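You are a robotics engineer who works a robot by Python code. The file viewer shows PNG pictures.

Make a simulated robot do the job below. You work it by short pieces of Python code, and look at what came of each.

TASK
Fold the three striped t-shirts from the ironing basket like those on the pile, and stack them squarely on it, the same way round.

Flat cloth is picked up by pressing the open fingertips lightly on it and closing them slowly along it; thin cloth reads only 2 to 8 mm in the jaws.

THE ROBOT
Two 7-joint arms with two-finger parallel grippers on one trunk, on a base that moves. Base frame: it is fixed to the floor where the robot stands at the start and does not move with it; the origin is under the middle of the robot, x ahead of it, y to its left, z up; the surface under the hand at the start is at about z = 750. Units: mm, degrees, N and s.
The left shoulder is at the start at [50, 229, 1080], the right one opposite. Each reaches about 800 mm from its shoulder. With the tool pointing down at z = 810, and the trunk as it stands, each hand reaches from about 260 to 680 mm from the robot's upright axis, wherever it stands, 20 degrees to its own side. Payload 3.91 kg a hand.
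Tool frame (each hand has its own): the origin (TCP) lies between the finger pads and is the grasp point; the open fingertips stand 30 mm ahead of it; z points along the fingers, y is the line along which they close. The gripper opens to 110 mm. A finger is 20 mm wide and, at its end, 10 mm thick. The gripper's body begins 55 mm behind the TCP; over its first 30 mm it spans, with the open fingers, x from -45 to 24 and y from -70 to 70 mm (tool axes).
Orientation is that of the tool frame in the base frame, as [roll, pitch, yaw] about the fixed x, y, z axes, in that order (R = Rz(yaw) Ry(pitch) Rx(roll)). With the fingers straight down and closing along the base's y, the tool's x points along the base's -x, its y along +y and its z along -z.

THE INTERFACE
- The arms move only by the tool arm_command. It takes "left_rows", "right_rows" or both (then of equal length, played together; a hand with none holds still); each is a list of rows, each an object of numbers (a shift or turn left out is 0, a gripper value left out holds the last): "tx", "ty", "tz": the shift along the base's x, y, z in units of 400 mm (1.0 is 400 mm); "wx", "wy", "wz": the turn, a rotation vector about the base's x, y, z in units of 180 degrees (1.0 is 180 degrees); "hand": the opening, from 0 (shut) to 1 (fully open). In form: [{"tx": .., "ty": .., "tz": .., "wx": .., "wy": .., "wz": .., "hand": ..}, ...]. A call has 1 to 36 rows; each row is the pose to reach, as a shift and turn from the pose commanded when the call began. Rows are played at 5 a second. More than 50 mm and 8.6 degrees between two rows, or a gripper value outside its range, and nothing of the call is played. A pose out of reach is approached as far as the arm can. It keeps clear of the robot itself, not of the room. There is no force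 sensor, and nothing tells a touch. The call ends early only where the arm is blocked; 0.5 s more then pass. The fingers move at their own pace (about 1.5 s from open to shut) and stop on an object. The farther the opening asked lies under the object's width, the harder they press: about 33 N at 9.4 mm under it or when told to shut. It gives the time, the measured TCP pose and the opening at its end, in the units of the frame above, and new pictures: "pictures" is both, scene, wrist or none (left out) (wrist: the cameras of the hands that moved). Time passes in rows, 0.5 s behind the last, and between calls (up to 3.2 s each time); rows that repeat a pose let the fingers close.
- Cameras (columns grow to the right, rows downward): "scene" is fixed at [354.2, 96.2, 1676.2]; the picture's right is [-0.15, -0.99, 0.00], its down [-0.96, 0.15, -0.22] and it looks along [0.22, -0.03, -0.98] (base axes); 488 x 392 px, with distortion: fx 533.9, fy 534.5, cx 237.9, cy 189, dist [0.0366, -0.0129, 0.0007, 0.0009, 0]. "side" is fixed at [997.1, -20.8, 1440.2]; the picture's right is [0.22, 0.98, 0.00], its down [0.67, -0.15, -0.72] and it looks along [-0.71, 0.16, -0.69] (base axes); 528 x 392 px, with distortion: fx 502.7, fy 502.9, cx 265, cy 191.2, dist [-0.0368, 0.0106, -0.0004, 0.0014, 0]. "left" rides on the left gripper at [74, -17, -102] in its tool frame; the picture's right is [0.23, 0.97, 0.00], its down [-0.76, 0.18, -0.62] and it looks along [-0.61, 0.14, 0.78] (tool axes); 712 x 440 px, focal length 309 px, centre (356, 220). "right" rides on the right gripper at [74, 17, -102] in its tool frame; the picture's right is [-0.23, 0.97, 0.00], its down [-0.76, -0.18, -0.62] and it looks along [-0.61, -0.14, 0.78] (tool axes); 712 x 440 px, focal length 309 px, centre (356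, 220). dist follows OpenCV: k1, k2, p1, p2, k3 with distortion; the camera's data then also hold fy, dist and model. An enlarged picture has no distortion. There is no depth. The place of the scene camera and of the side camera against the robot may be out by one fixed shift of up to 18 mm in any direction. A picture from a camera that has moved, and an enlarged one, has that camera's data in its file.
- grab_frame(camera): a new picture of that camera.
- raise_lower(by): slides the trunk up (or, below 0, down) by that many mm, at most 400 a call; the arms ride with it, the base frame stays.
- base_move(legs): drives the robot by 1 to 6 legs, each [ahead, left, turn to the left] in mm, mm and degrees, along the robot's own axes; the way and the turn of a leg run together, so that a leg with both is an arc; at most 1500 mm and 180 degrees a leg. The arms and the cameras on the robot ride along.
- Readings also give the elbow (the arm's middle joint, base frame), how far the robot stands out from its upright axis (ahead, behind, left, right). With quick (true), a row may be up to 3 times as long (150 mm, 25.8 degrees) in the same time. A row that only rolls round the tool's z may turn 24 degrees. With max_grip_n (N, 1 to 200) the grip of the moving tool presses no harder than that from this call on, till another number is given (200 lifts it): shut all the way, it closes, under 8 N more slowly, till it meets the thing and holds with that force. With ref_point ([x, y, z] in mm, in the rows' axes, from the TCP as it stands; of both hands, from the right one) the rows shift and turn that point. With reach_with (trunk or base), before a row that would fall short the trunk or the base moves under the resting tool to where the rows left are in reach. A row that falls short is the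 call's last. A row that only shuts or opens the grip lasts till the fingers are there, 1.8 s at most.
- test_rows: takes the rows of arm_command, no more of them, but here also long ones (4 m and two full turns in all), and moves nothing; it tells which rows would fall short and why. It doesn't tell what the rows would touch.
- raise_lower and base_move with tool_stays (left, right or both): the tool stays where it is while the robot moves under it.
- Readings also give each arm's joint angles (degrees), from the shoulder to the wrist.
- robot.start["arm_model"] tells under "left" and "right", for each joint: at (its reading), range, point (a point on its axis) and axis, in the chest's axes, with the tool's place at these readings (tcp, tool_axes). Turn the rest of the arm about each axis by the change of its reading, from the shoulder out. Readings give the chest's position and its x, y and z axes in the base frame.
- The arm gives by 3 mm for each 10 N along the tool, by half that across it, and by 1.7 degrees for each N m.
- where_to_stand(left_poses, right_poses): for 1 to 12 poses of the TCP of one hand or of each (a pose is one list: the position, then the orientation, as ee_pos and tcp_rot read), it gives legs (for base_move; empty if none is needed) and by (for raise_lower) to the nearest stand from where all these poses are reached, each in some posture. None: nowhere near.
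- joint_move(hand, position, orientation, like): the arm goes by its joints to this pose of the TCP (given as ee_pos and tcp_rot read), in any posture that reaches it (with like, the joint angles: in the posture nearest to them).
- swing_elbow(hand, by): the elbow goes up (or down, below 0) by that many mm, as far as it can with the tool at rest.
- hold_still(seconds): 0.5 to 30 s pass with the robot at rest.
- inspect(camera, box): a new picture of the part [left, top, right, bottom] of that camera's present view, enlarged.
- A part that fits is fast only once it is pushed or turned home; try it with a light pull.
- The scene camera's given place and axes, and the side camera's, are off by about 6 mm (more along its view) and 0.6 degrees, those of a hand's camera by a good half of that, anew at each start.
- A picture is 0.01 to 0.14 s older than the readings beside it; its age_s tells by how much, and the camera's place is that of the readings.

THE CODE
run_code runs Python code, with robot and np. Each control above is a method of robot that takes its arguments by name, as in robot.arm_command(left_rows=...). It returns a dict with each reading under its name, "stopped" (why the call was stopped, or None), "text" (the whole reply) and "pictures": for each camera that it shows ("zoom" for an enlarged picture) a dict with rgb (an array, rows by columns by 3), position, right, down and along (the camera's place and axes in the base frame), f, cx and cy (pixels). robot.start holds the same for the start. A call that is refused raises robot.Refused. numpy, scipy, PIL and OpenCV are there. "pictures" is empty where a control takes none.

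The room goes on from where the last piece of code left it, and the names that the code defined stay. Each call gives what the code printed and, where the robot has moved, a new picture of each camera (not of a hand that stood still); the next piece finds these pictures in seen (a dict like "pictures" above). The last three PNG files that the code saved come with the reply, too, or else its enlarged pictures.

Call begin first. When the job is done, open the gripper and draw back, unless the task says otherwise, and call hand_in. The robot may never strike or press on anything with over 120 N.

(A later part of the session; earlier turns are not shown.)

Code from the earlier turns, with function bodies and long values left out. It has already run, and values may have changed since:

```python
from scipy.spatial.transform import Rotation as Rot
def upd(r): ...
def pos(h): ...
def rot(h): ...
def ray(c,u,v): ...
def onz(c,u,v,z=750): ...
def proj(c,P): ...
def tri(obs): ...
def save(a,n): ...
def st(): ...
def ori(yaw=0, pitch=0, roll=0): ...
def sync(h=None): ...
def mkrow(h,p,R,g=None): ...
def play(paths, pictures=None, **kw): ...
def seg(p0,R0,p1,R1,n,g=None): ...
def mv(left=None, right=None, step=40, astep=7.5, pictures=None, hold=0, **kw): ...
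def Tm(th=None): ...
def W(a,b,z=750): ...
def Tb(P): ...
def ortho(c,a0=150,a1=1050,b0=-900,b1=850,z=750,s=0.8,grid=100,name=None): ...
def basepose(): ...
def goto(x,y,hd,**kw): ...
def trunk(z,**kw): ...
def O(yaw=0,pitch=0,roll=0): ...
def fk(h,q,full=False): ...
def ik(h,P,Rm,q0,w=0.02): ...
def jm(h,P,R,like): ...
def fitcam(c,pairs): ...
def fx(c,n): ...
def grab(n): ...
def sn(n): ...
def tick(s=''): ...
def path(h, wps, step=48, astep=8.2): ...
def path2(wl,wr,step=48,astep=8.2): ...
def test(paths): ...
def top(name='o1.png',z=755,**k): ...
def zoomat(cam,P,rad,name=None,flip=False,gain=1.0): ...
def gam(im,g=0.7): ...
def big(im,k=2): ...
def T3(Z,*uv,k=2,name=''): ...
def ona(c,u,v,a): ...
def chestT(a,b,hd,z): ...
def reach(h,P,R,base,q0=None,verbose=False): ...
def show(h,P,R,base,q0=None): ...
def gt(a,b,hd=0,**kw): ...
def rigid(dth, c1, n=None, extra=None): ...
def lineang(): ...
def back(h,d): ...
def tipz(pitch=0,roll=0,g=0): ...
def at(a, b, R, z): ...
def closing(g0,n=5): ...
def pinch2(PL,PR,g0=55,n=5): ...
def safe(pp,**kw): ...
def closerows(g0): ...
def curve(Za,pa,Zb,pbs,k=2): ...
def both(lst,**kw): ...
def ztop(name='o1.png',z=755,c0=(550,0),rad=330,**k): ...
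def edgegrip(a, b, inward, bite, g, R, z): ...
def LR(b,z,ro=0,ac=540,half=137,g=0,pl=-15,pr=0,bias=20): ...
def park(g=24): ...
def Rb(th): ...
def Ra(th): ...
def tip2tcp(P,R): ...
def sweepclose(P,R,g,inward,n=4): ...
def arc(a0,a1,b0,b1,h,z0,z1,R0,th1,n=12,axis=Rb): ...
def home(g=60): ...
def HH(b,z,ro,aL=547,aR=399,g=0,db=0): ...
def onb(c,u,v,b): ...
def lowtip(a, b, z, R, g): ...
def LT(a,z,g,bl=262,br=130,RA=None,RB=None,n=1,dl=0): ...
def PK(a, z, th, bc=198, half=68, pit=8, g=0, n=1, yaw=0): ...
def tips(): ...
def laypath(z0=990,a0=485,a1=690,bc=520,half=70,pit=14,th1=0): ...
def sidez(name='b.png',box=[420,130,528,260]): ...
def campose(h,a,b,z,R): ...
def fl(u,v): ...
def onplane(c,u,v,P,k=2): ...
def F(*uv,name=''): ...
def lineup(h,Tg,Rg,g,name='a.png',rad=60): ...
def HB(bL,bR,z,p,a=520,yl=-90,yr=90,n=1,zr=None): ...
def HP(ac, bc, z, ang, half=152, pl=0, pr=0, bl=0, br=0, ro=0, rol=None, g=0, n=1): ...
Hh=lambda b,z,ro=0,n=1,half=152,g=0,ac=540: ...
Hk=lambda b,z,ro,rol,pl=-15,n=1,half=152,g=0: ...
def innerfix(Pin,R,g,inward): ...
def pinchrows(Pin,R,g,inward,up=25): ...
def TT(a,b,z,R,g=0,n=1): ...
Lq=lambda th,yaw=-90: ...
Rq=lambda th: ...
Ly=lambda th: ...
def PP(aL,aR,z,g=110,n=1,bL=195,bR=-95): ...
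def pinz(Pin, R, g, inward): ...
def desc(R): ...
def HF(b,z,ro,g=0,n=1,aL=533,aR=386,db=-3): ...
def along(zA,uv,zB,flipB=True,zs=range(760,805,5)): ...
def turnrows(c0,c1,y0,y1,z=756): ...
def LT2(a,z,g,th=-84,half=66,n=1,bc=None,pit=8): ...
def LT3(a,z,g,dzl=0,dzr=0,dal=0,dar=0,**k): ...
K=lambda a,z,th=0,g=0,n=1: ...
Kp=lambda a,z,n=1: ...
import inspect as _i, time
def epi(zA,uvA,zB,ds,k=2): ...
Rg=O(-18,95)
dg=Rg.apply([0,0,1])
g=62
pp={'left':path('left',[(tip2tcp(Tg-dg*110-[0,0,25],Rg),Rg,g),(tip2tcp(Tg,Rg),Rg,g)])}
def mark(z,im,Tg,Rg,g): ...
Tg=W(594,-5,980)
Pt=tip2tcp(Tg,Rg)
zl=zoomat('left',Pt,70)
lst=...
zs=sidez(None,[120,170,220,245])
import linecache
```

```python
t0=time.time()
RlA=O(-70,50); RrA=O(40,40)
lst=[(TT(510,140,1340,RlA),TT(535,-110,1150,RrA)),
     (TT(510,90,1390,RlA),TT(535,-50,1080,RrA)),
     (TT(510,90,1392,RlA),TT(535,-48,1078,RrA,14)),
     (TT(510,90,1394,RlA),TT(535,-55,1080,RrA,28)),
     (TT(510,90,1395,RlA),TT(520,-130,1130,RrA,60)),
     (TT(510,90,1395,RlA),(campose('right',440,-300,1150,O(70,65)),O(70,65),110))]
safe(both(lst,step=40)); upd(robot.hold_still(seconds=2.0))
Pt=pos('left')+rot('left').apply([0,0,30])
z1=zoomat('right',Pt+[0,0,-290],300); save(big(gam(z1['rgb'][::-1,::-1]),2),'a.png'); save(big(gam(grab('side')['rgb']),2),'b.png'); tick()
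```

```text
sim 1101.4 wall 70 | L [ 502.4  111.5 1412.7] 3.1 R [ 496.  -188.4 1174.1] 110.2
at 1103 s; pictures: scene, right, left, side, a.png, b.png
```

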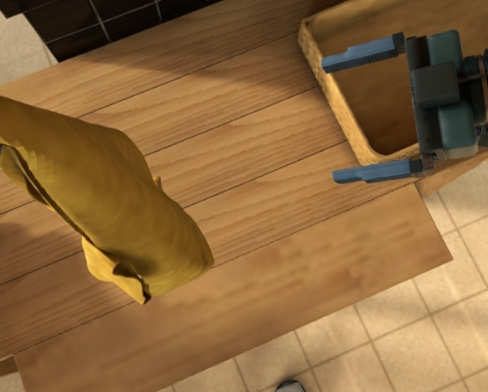

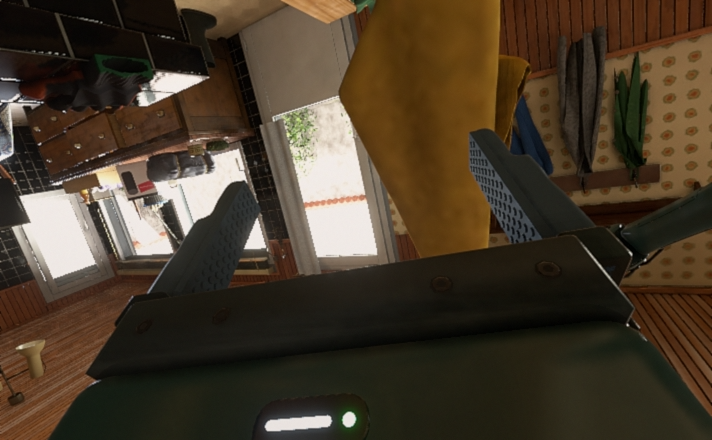

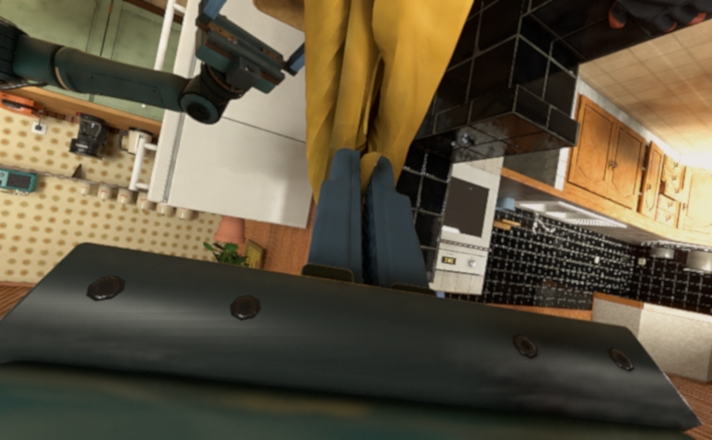

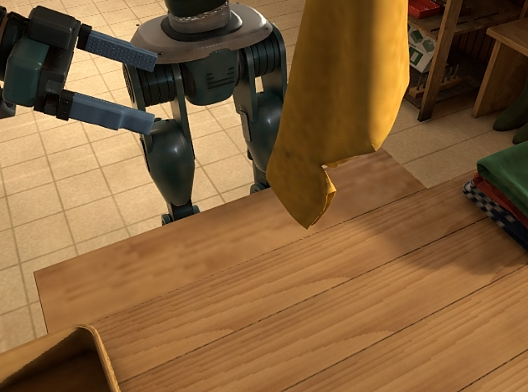

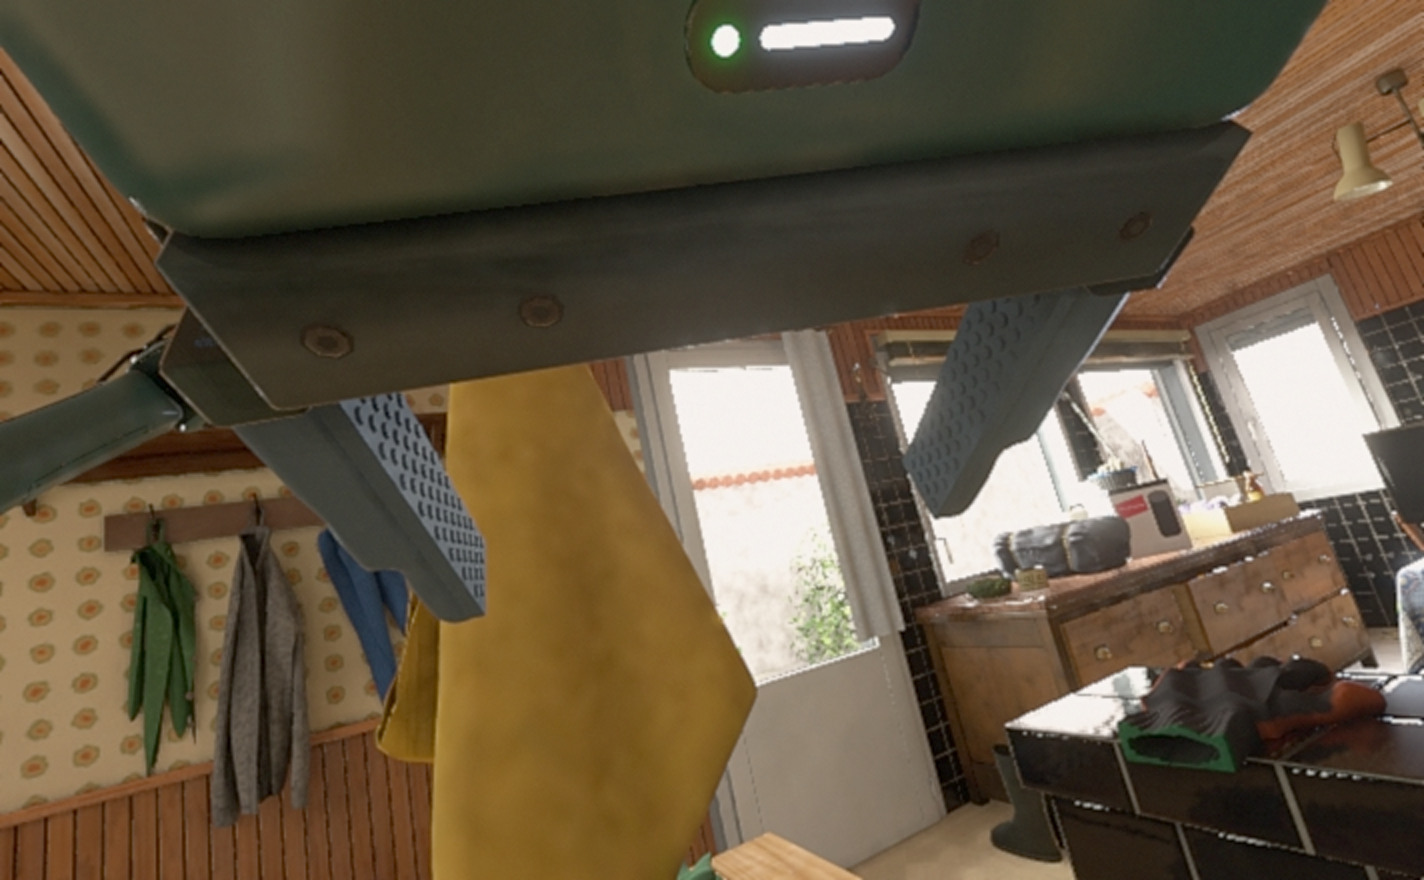

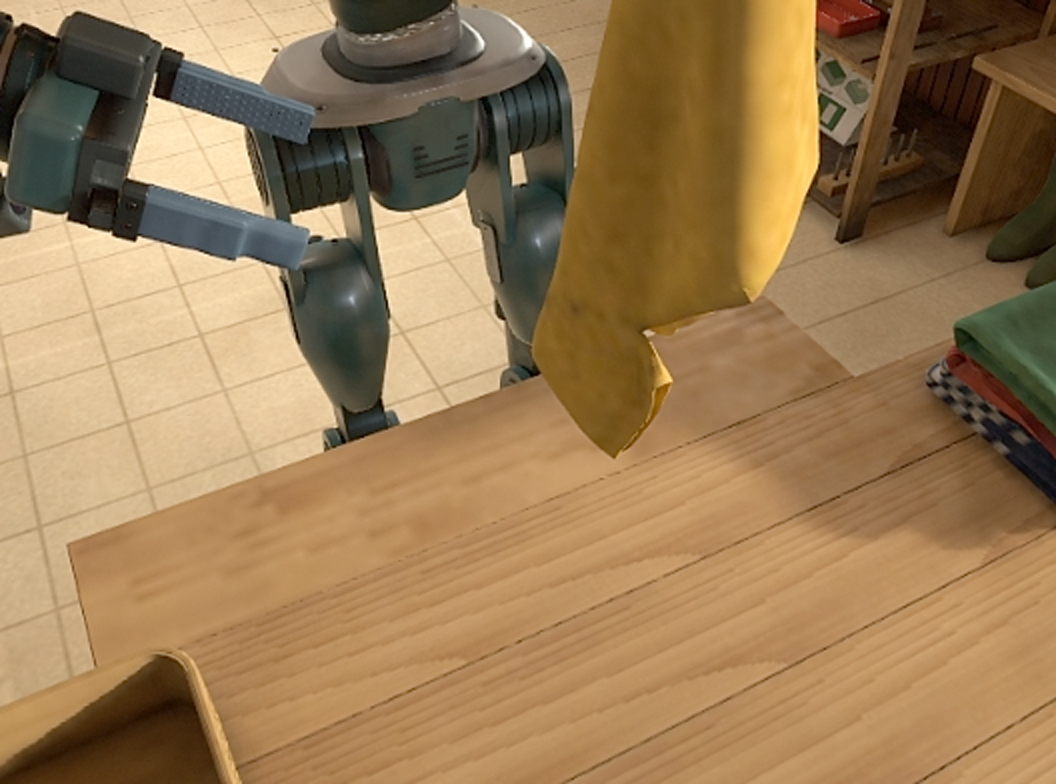

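```python
t0=time.time()
upd(robot.hold_still(seconds=1.5))
z2=zoomat('scene',W(470,100,1150),130); save(big(gam(z2['rgb']),2),'b.png')
z1=zoomat('right',W(490,100,1080),160); save(big(gam(z1['rgb'][::-1,::-1]),2),'a.png')
z3=dict(robot.inspect(camera='left',box=[230,0,520,180])['pictures']['zoom']); save(gam(z3['rgb'][::-1,::-1]),'c.png'); tick()
```

```text
sim 1104.6 wall 20 | L [ 502.4  111.5 1412.8] 3.1 R [ 496.  -188.4 1174.1] 110.2
at 1105 s; pictures: scene, side, b.png, a.png, c.png
```

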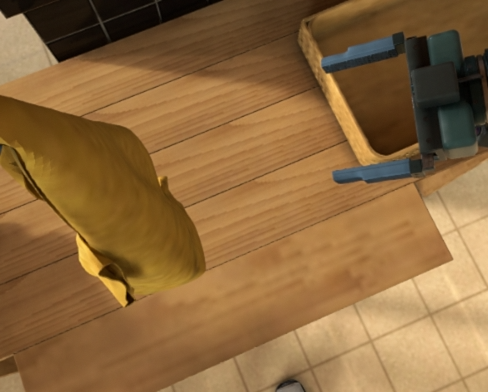

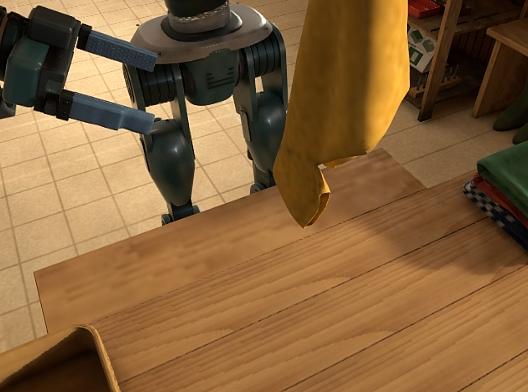

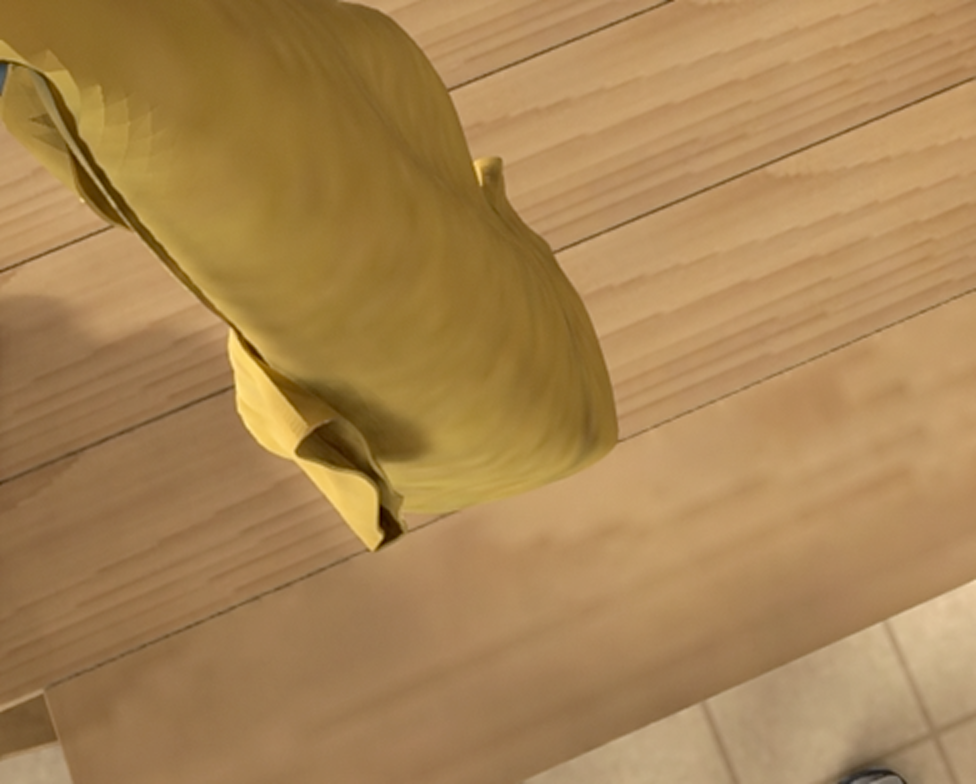

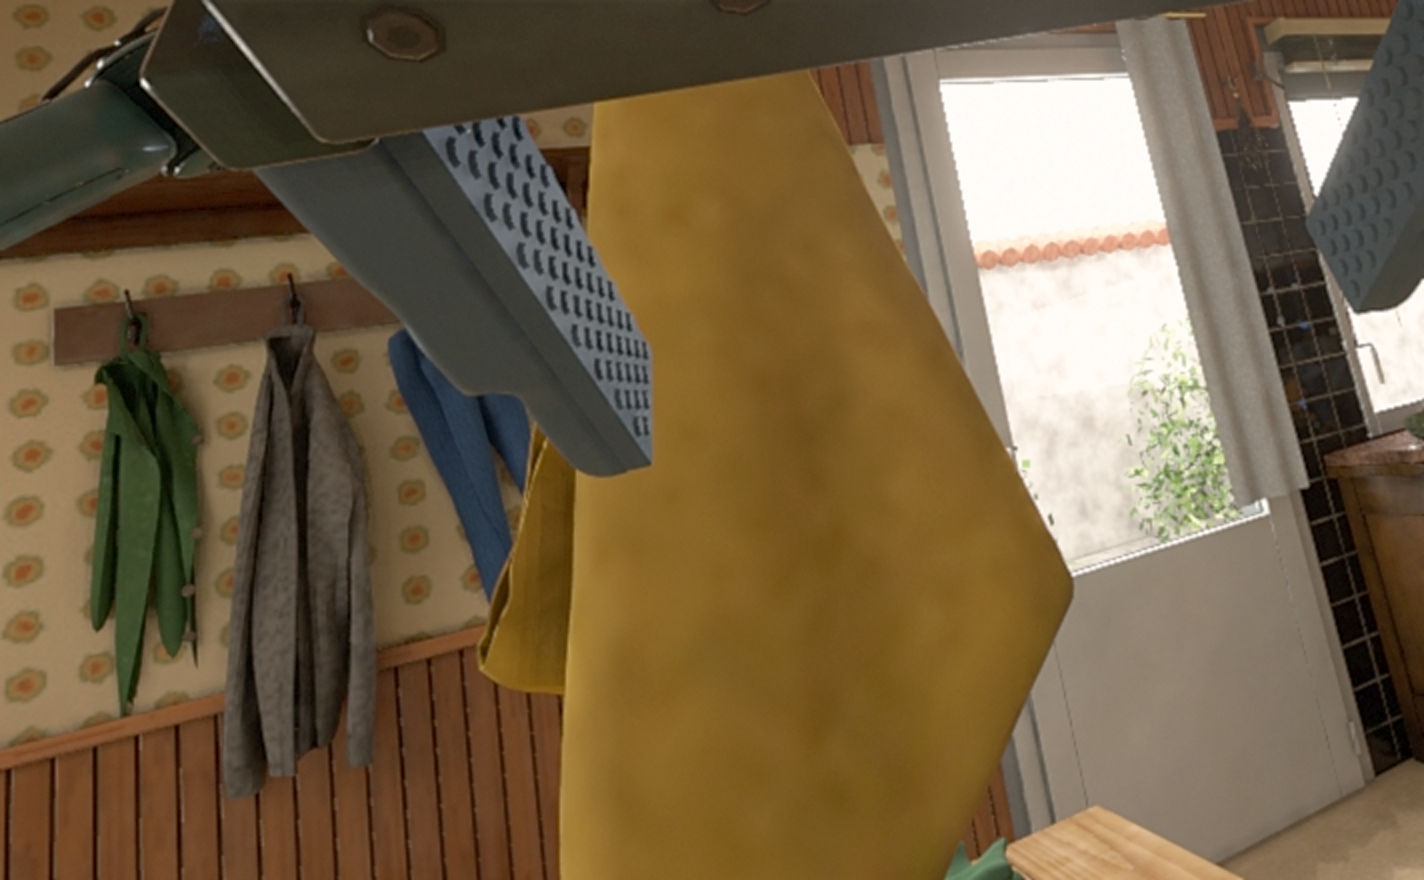

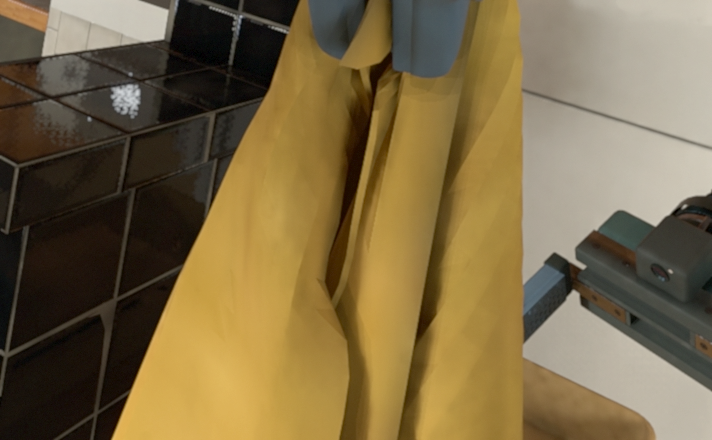

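```python
t0=time.time()
RlA=O(-35,55)
lst=[(TT(560,70,1395,RlA,0,12),(campose('right',330,-210,1090,O(50,75)),O(50,75),70))]
safe(both(lst)); upd(robot.hold_still(seconds=4.0))
z1=zoomat('right',W(500,20,1100),130); save(big(gam(z1['rgb'][::-1,::-1]),2),'a.png')
z2=zoomat('scene',W(500,20,1120),110); save(big(gam(z2['rgb']),2),'b.png'); tick()
```

```text
sim 1112.0 wall 62 | L [ 540.7   83.3 1412.1] 3.1 R [ 416.1 -129.5 1134.3] 70.1
at 1112 s; pictures: scene, right, left, side, a.png, b.png
```

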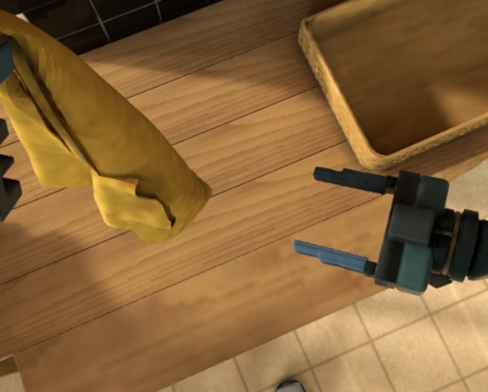

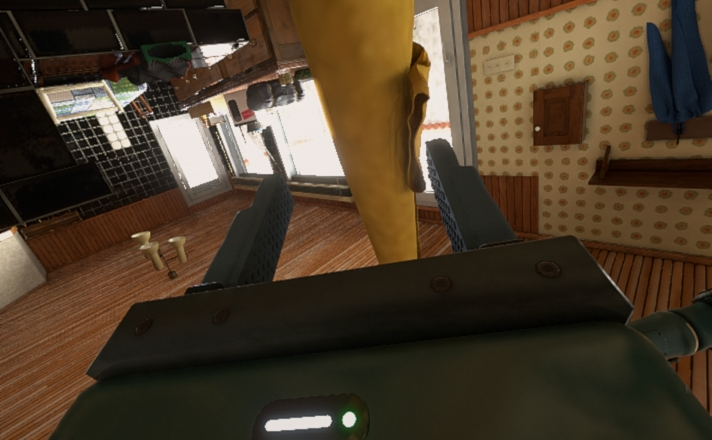

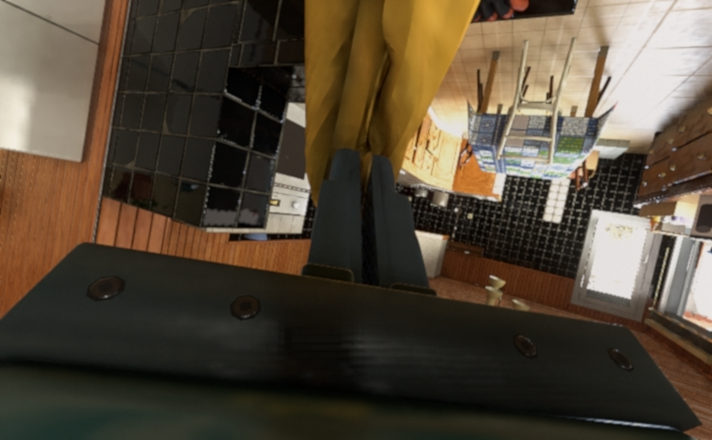

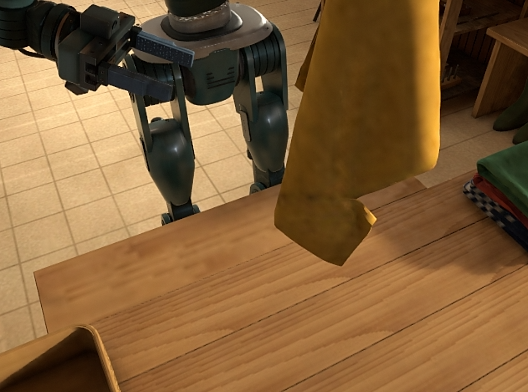

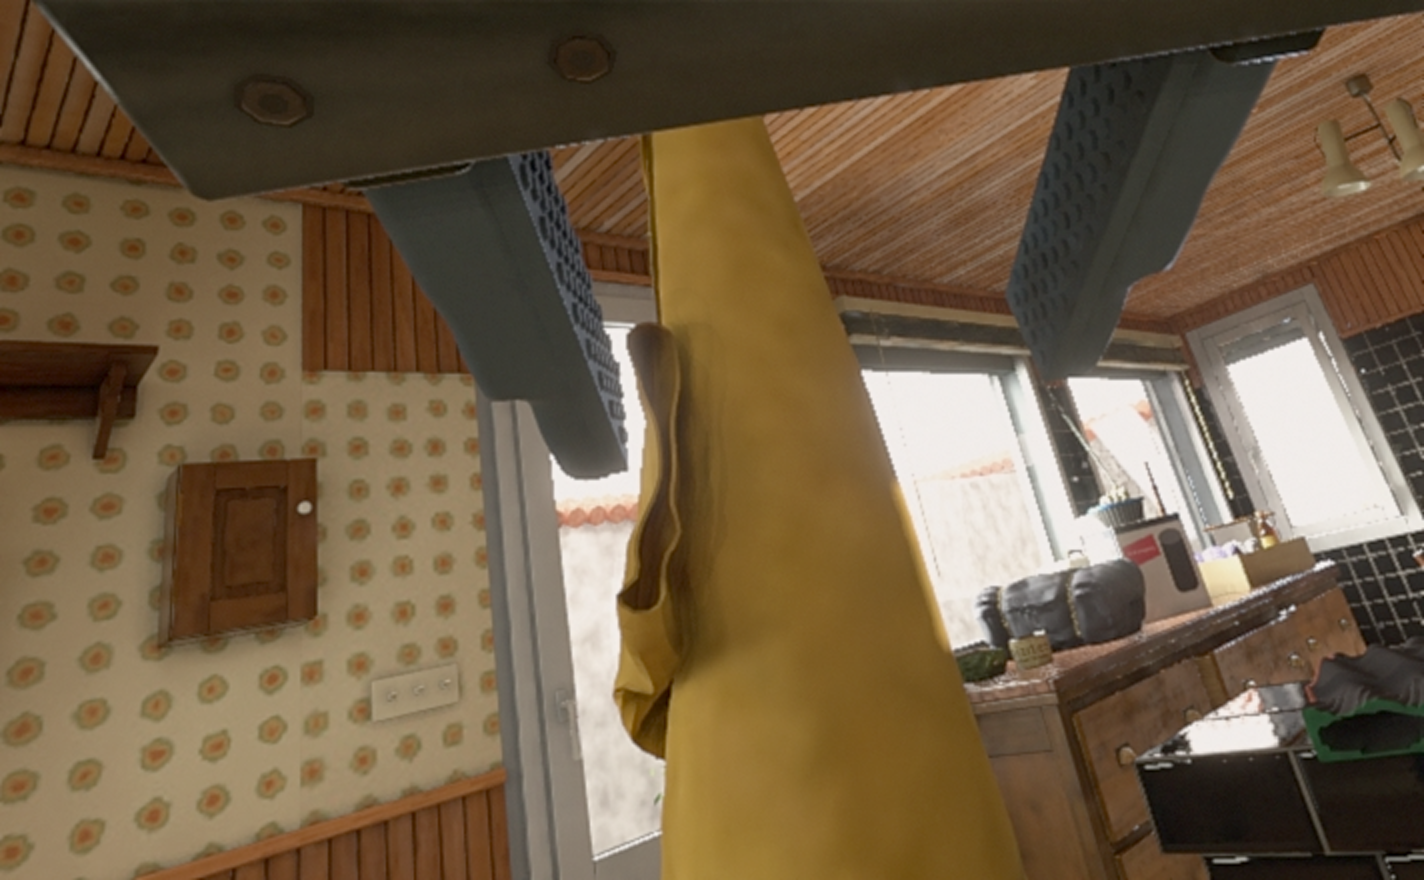

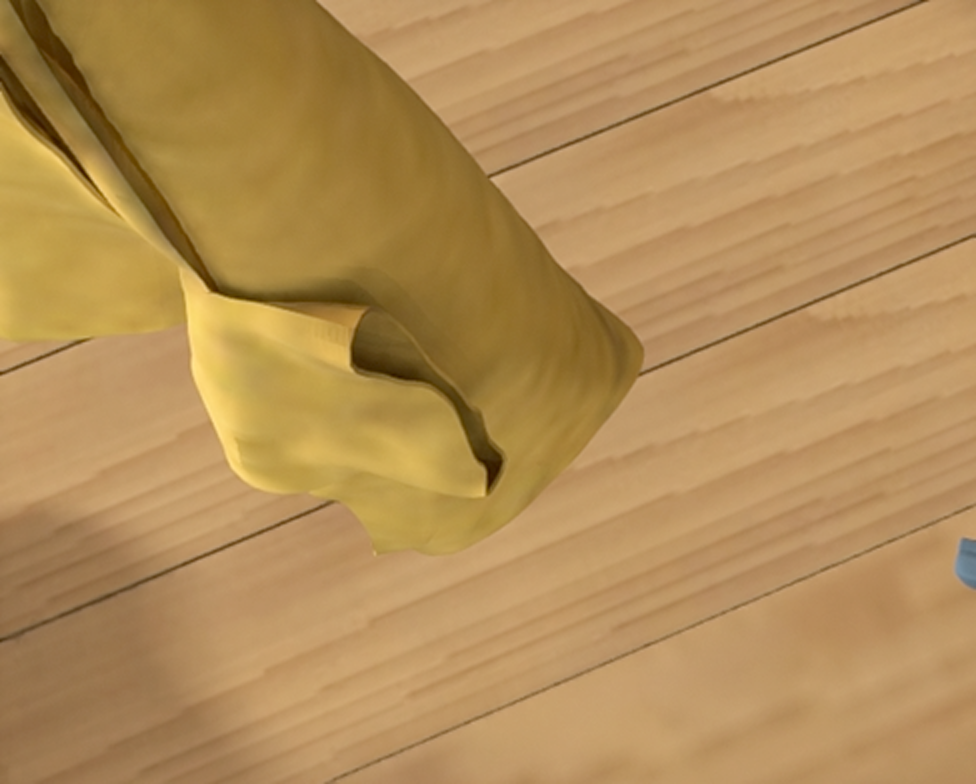

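```python
t0=time.time()
RlA=O(0,55)
lst=[(TT(590,60,1395,RlA,0,12),(campose('right',300,-20,1080,O(15,72)),O(15,72),100))]
pp=both(lst); test(pp); safe(pp); upd(robot.hold_still(seconds=4.0))
z1=zoomat('right',W(560,60,1090),170); save(big(gam(z1['rgb'][::-1,::-1]),2),'a.png')
z2=zoomat('scene',W(560,60,1120),130); save(big(gam(z2['rgb']),2),'b.png'); tick()
```

```text
right hand would fall short: row 3, 5, 6, 7, 8, 9, 10, 11, 12 (row 3: joint 5 at its end (1 is at the shoulder); short by 10.0 mm and 3.0 degrees; the last pose is in reach with the trunk moved by -250.0 mm; with reach_with the robot looks for a place from which the rows are in reach)
Traceback (most recent call last):
  File "code238", line 4, in <module>
    pp=both(lst); test(pp); safe(pp); upd(robot.hold_still(seconds=4.0))
                            ~~~~^^^^
  File "code52", line 6, in safe
    if 'short' in tx: raise RuntimeError('NOT PLAYED: '+tx)
                      ^^^^^^^^^^^^^^^^^^^^^^^^^^^^^^^^^^^^^
RuntimeError: NOT PLAYED: right hand would fall short: row 3, 5, 6, 7, 8, 9, 10, 11, 12 (row 3: joint 5 at its end (1 is at the shoulder); short by 10.0 mm and 3.0 degrees; the last pose is in reach with the trunk moved by -250.0 mm; with reach_with the robot looks for a place from which the rows are in reach)
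at 1112 s; pictures: scene, side
```

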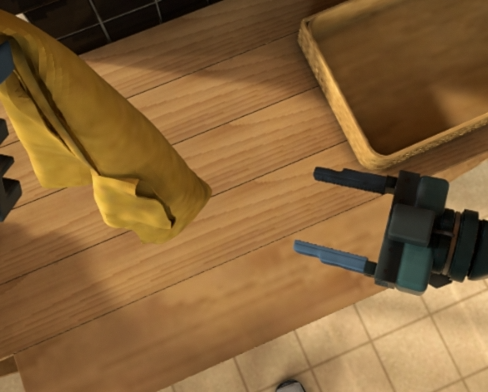

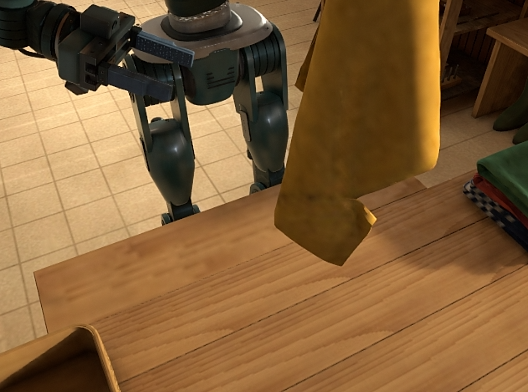

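```python
t0=time.time()
RlA=O(25,50)
lst=[(TT(600,90,1395,RlA,0,14),(campose('right',340,-130,1080,O(42,72)),O(42,72),100))]
pp=both(lst); test(pp); safe(pp); upd(robot.hold_still(seconds=4.0))
z1=zoomat('right',W(580,80,1090),170); save(big(gam(z1['rgb'][::-1,::-1]),2),'a.png')
z2=zoomat('scene',W(580,80,1120),130); save(big(gam(z2['rgb']),2),'b.png'); tick()
```

```text
every row is in reach
OFF left 28.6 42.9 | ["right hand out of reach, approached as far as the arm can: row 4 (row 4: the arm can't take that pose from this posture; short by 5.0 mm and 1.0 degrees)"]
OFF right 58.7 6.9 | ["right hand out of reach, approached as far as the arm can: row 4 (row 4: the arm can't take that pose from this posture; short by 5.0 mm and 1.0 degrees)"]
Traceback (most recent call last):
  File "code239", line 4, in <module>
    pp=both(lst); test(pp); safe(pp); upd(robot.hold_still(seconds=4.0))
                            ~~~~^^^^
  File "code52", line 8, in safe
    if r.get('bad'): raise RuntimeError('OFF PATH')
                     ^^^^^^^^^^^^^^^^^^^^^^^^^^^^^^
RuntimeError: OFF PATH
at 1114 s; pictures: scene, right, left, side
```

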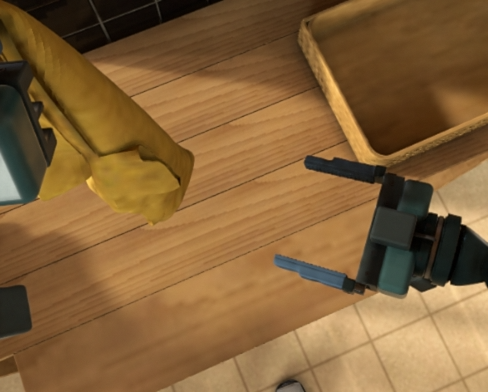

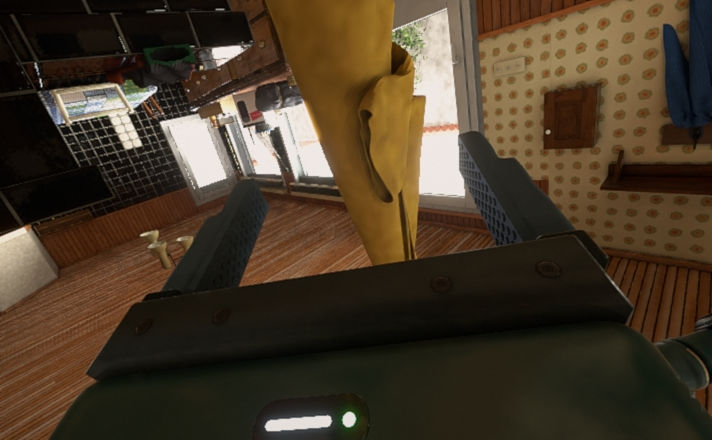

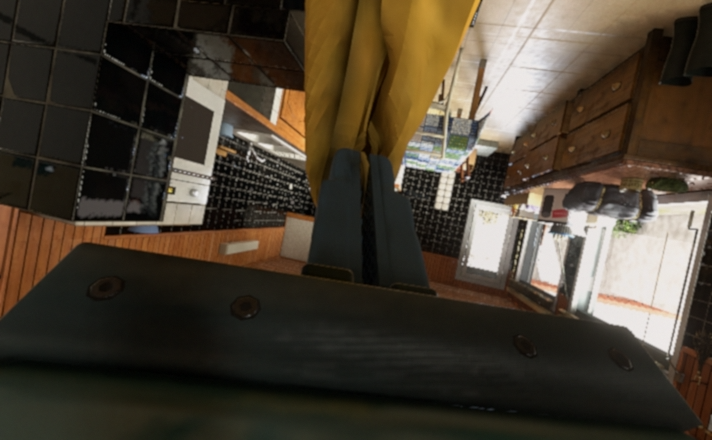

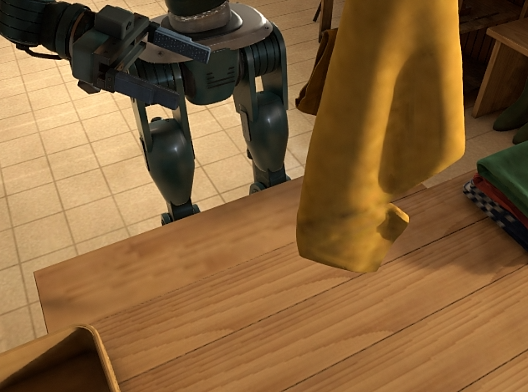

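```python
t0=time.time(); sync()
RlA=O(25,50)
pp={'left':path('left',[TT(600,70,1395,RlA,0,12)])}; safe(pp); upd(robot.hold_still(seconds=4.0))
z1=zoomat('right',W(580,70,1090),170); save(big(gam(z1['rgb'][::-1,::-1]),2),'a.png'); st(); tick()
```

```text
clock 1124.9
left_ee_pos [543.6, 210.9, 1415.3]
left_tcp_rot [-179.7, 50.1, -140.1]
left_opening 3.1
left_joint angles [143.5, -11.3, -122.9, 58.4, 106.3, -81.8, 81.4]
left_elbow [193.8, 296.4, 1509.2]
right_ee_pos [436.5, -3.0, 1133.3]
right_tcp_rot [-179.4, 74.4, -116.0]
right_opening 100.1
right_joint angles [75.2, 90.4, -97.3, 135.8, 142.2, -0.8, -68.7]
right_elbow [205.8, -416.5, 1266.5]
robot x, y, heading [2.0, 88.7, 15.3]
chest position [0.6, 89.6, 1275.6]
trunk travel left (down, up) [-495.0, 8.0]
 sim 1124.9 wall 94 | L [ 579.7   63.  1415.3] 3.1 R [ 420.9 -115.9 1133.3] 100.1
at 1125 s; pictures: scene, left, side, a.png
```

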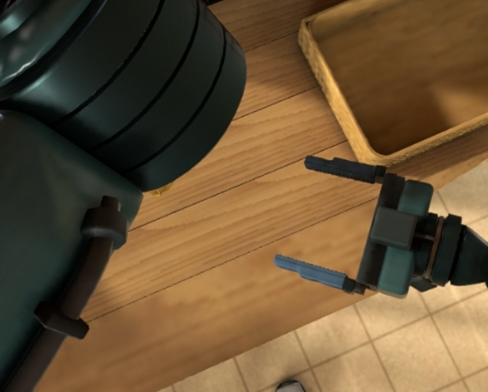

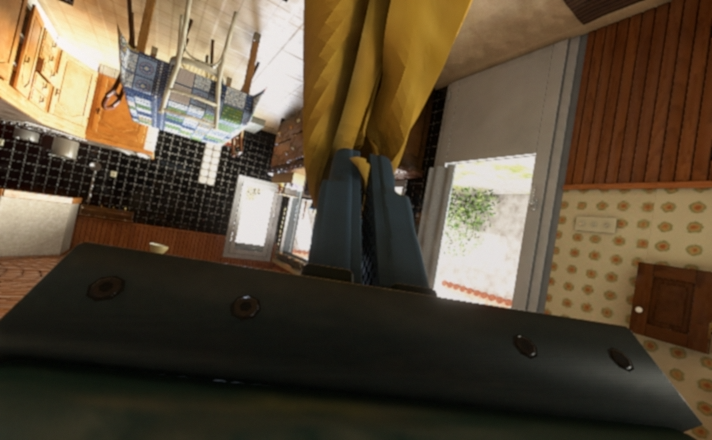

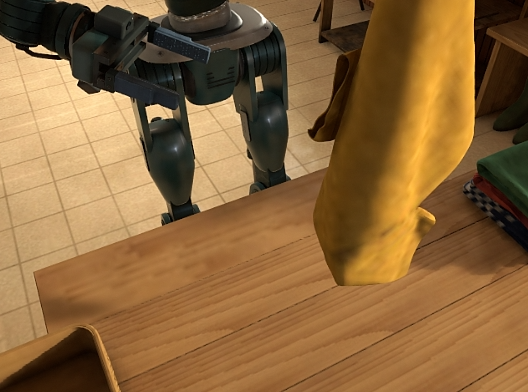

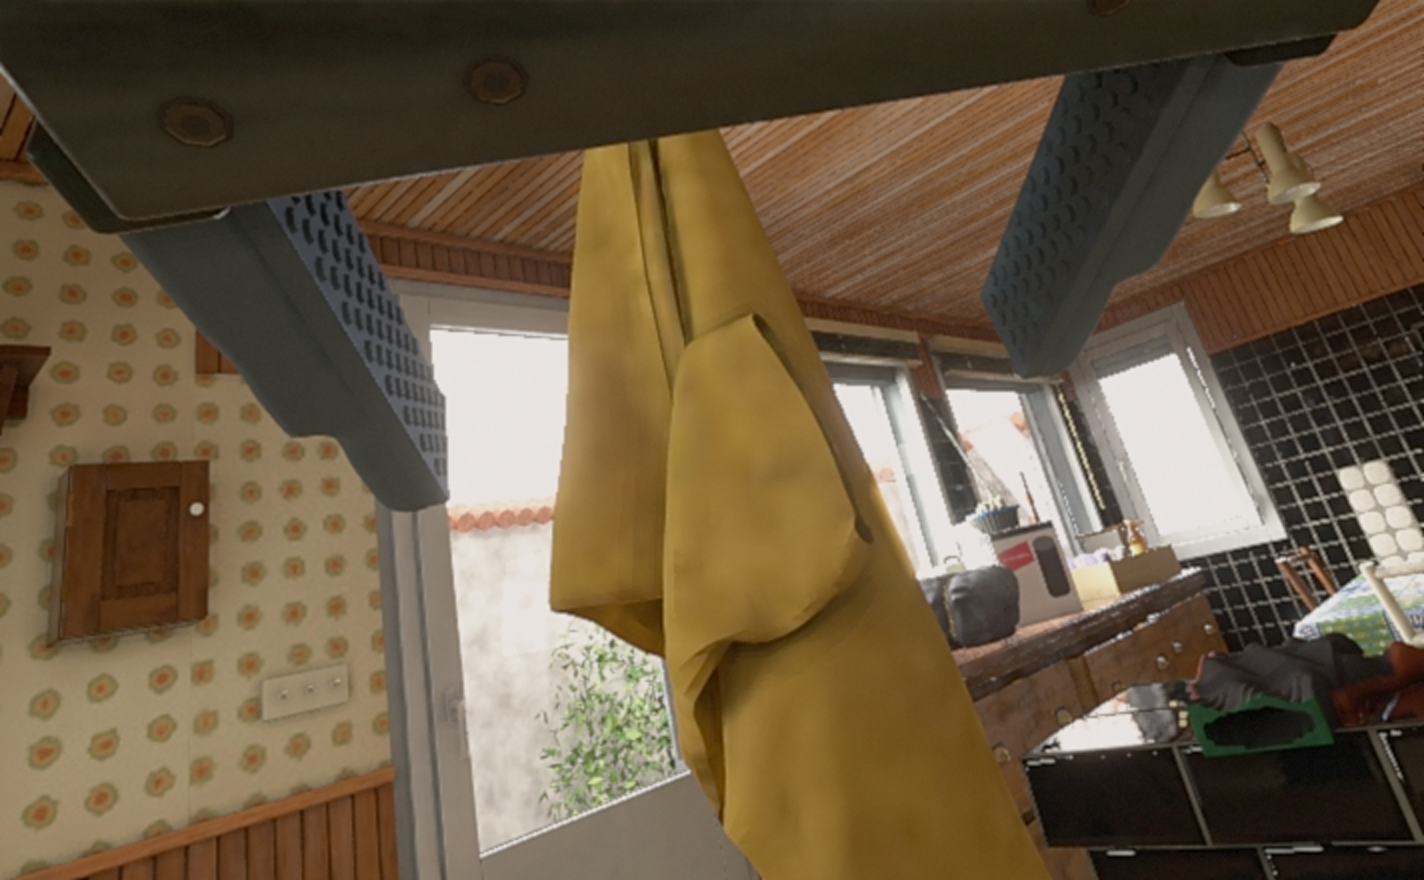

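```python
t0=time.time()
safe({'right':path('right',[(campose('right',430,-330,1120,O(70,65)),O(70,65),100)])})
RlA=O(-65,65)
safe({'left':path('left',[TT(540,110,1400,RlA,0,12)])}); st()
Rz=lambda d: Rot.from_euler('z',d,degrees=True)
for sg in (1,-1):
    pp={'left':[TT(540,110,1400,O(-65,65+15*k/9)*Rz(sg*20*k))[:3] for k in range(1,10)]}
    print(sg); test(pp)
tick()
```

```text
clock 1129.4
left_ee_pos [475.0, 268.4, 1412.4]
left_tcp_rot [-179.7, 64.8, 130.1]
left_opening 3.1
left_joint angles [118.9, 43.7, -88.9, 95.3, 126.0, -44.8, -12.8]
left_elbow [141.1, 571.9, 1389.3]
right_ee_pos [528.8, -88.8, 1143.3]
right_tcp_rot [179.8, 64.9, -95.3]
right_opening 100.1
right_joint angles [81.3, 81.8, -89.5, 97.5, 152.5, -54.2, -81.4]
right_elbow [248.7, -396.7, 1267.4]
robot x, y, heading [2.0, 88.7, 15.3]
chest position [0.6, 89.5, 1275.3]
trunk travel left (down, up) [-495.0, 8.0]
1
left hand would fall short: row 9 (row 9: joint 7 at its end (1 is at the shoulder); short by 0.0 mm and 10.0 degrees; another posture of the arm reaches the last pose; with reach_with the robot looks for a place from which the rows are in reach)
-1
left hand would fall short: row 9 (row 9: joint 7 at its end (1 is at the shoulder); short by 2.0 mm and 7.0 degrees; another posture of the arm reaches the last pose; with reach_with the robot looks for a place from which the rows are in reach)
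 sim 1129.4 wall 39 | L [ 528.3  136.3 1412.4] 3.1 R [ 487.8 -222.6 1143.3] 100.1
at 1130 s; pictures: scene, right, left, side
```

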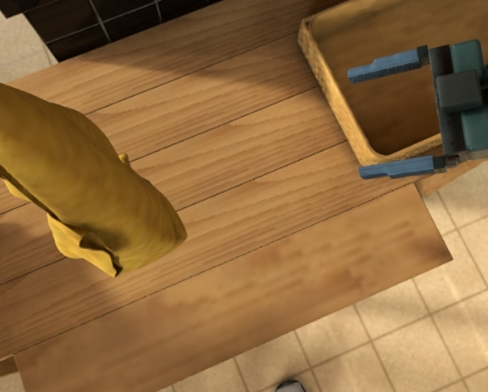

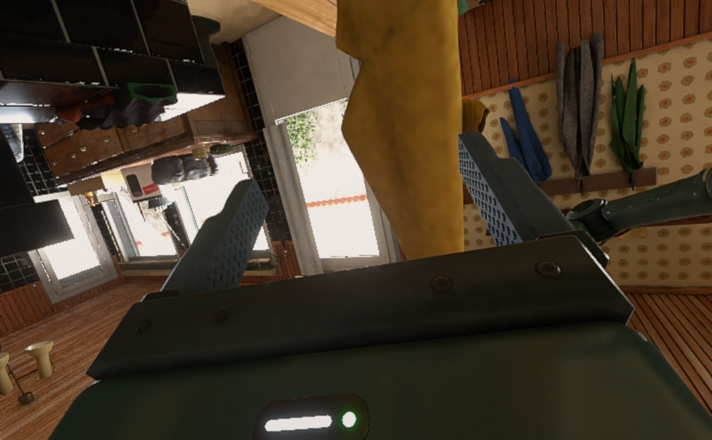

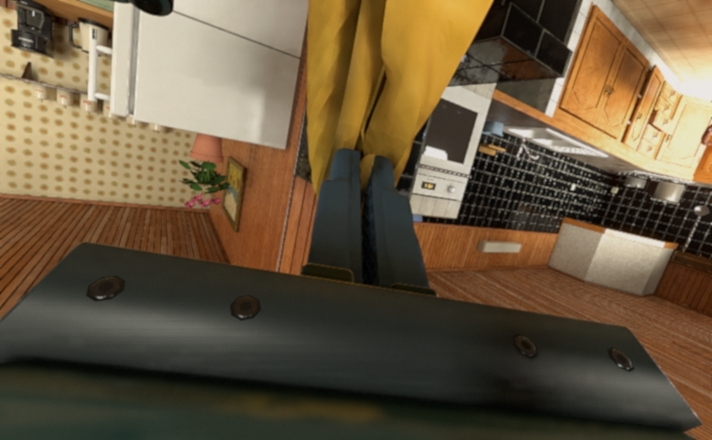

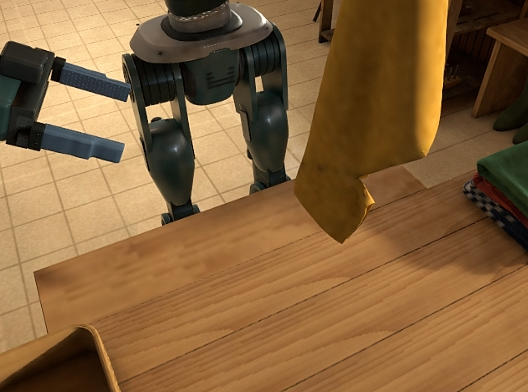

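```python
t0=time.time()
pp={'left':[TT(540,110,1400,O(-65,65+15*k/12)*Rz(160*k/12))[:3] for k in range(1,13)]}
safe(pp); upd(robot.hold_still(seconds=3.0))
Pt=pos('left')+rot('left').apply([0,0,30])
z1=zoomat('right',Pt+[0,0,-310],230); save(big(gam(z1['rgb'][::-1,::-1]),2),'a.png'); save(big(gam(grab('scene')['rgb']),2),'b.png'); tick()
```

```text
sim 1140.2 wall 84 | L [ 528.6  137.4 1403.9] 3.1 R [ 487.8 -222.6 1143.3] 100.1
at 1142 s; pictures: scene, left, side, a.png, b.png
```

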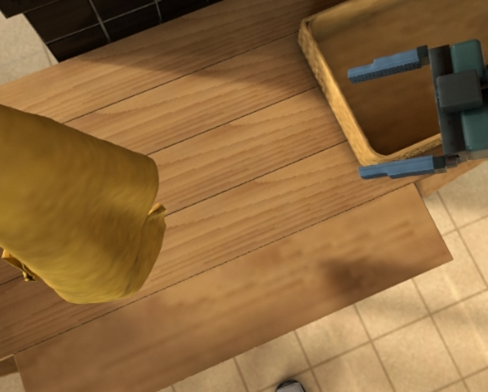

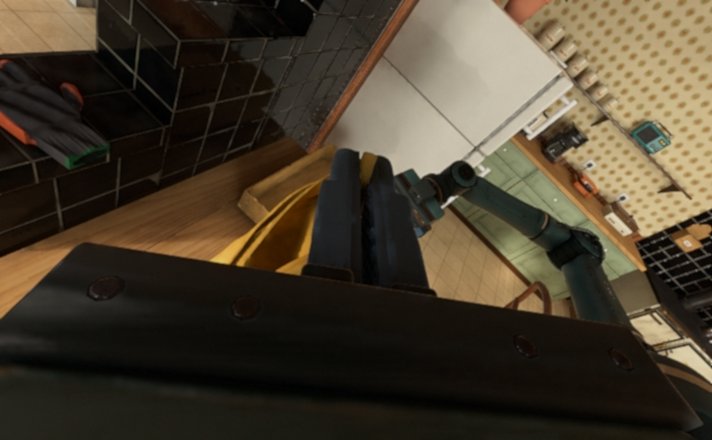

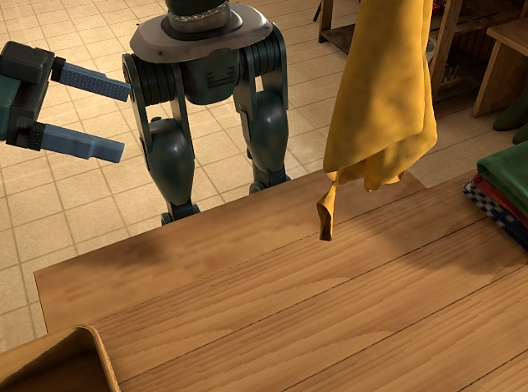

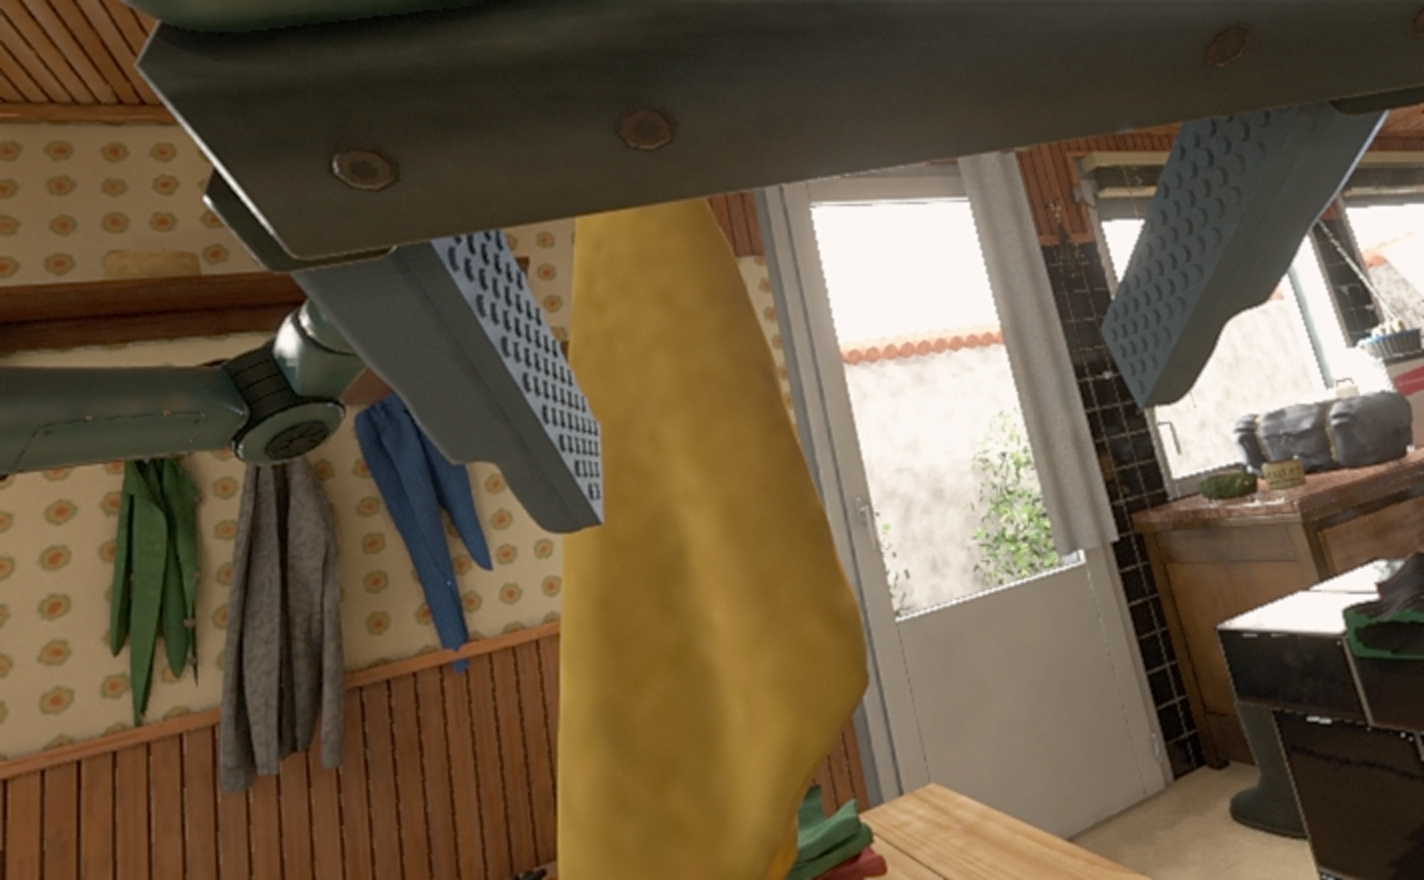

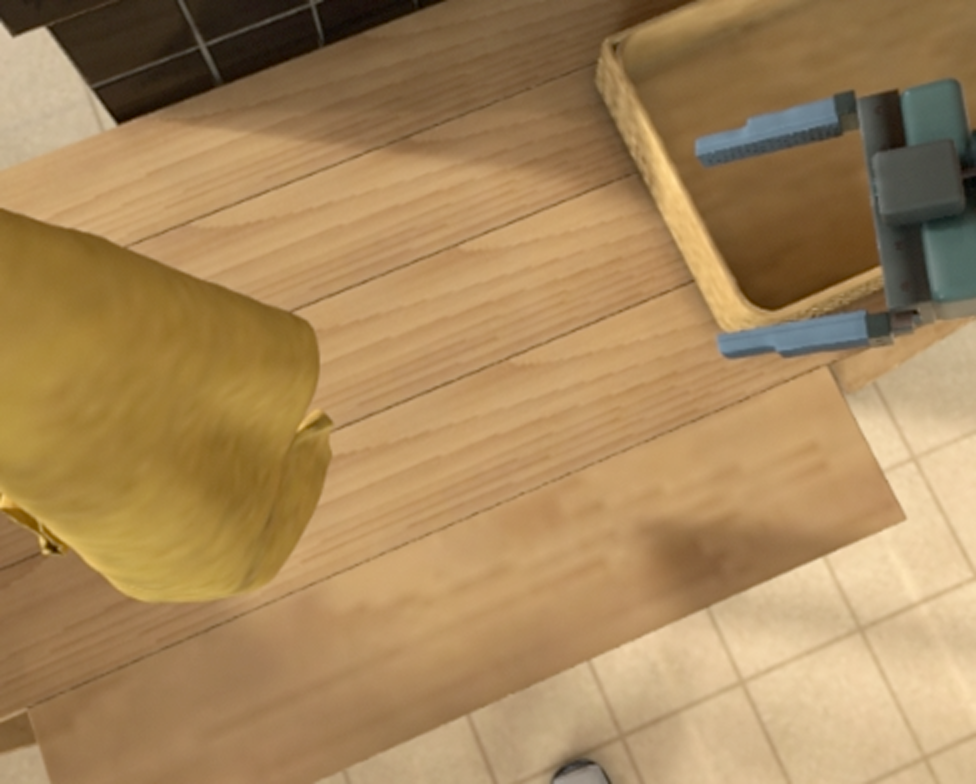

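```python
t0=time.time()
pp={'left':path('left',[TT(500,80,1330,O(-110,80)*Rz(160),0,10)])}; test(pp)
safe(pp); upd(robot.hold_still(seconds=3.0))
zs=sidez(None,[200,0,500,222]); save(big(gam(zs['rgb']),2),'b.png')
Pt=pos('left')+rot('left').apply([0,0,30])
z1=zoomat('right',Pt+[0,0,-280],200); save(big(gam(z1['rgb'][::-1,::-1]),2),'a.png'); tick()
```

```text
left hand would fall short: row 3, 4, 5, 6, 7, 8, 9, 10 (row 3: joint 7 at its end (1 is at the shoulder); short by 9.0 mm and 5.0 degrees; another posture of the arm reaches the last pose; with reach_with the robot looks for a place from which the rows are in reach)
Traceback (most recent call last):
  File "code243", line 3, in <module>
    safe(pp); upd(robot.hold_still(seconds=3.0))
    ~~~~^^^^
  File "code52", line 6, in safe
    if 'short' in tx: raise RuntimeError('NOT PLAYED: '+tx)
                      ^^^^^^^^^^^^^^^^^^^^^^^^^^^^^^^^^^^^^
RuntimeError: NOT PLAYED: left hand would fall short: row 3, 4, 5, 6, 7, 8, 9, 10 (row 3: joint 7 at its end (1 is at the shoulder); short by 9.0 mm and 5.0 degrees; another posture of the arm reaches the last pose; with reach_with the robot looks for a place from which the rows are in reach)
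at 1146 s; pictures: scene, side
```

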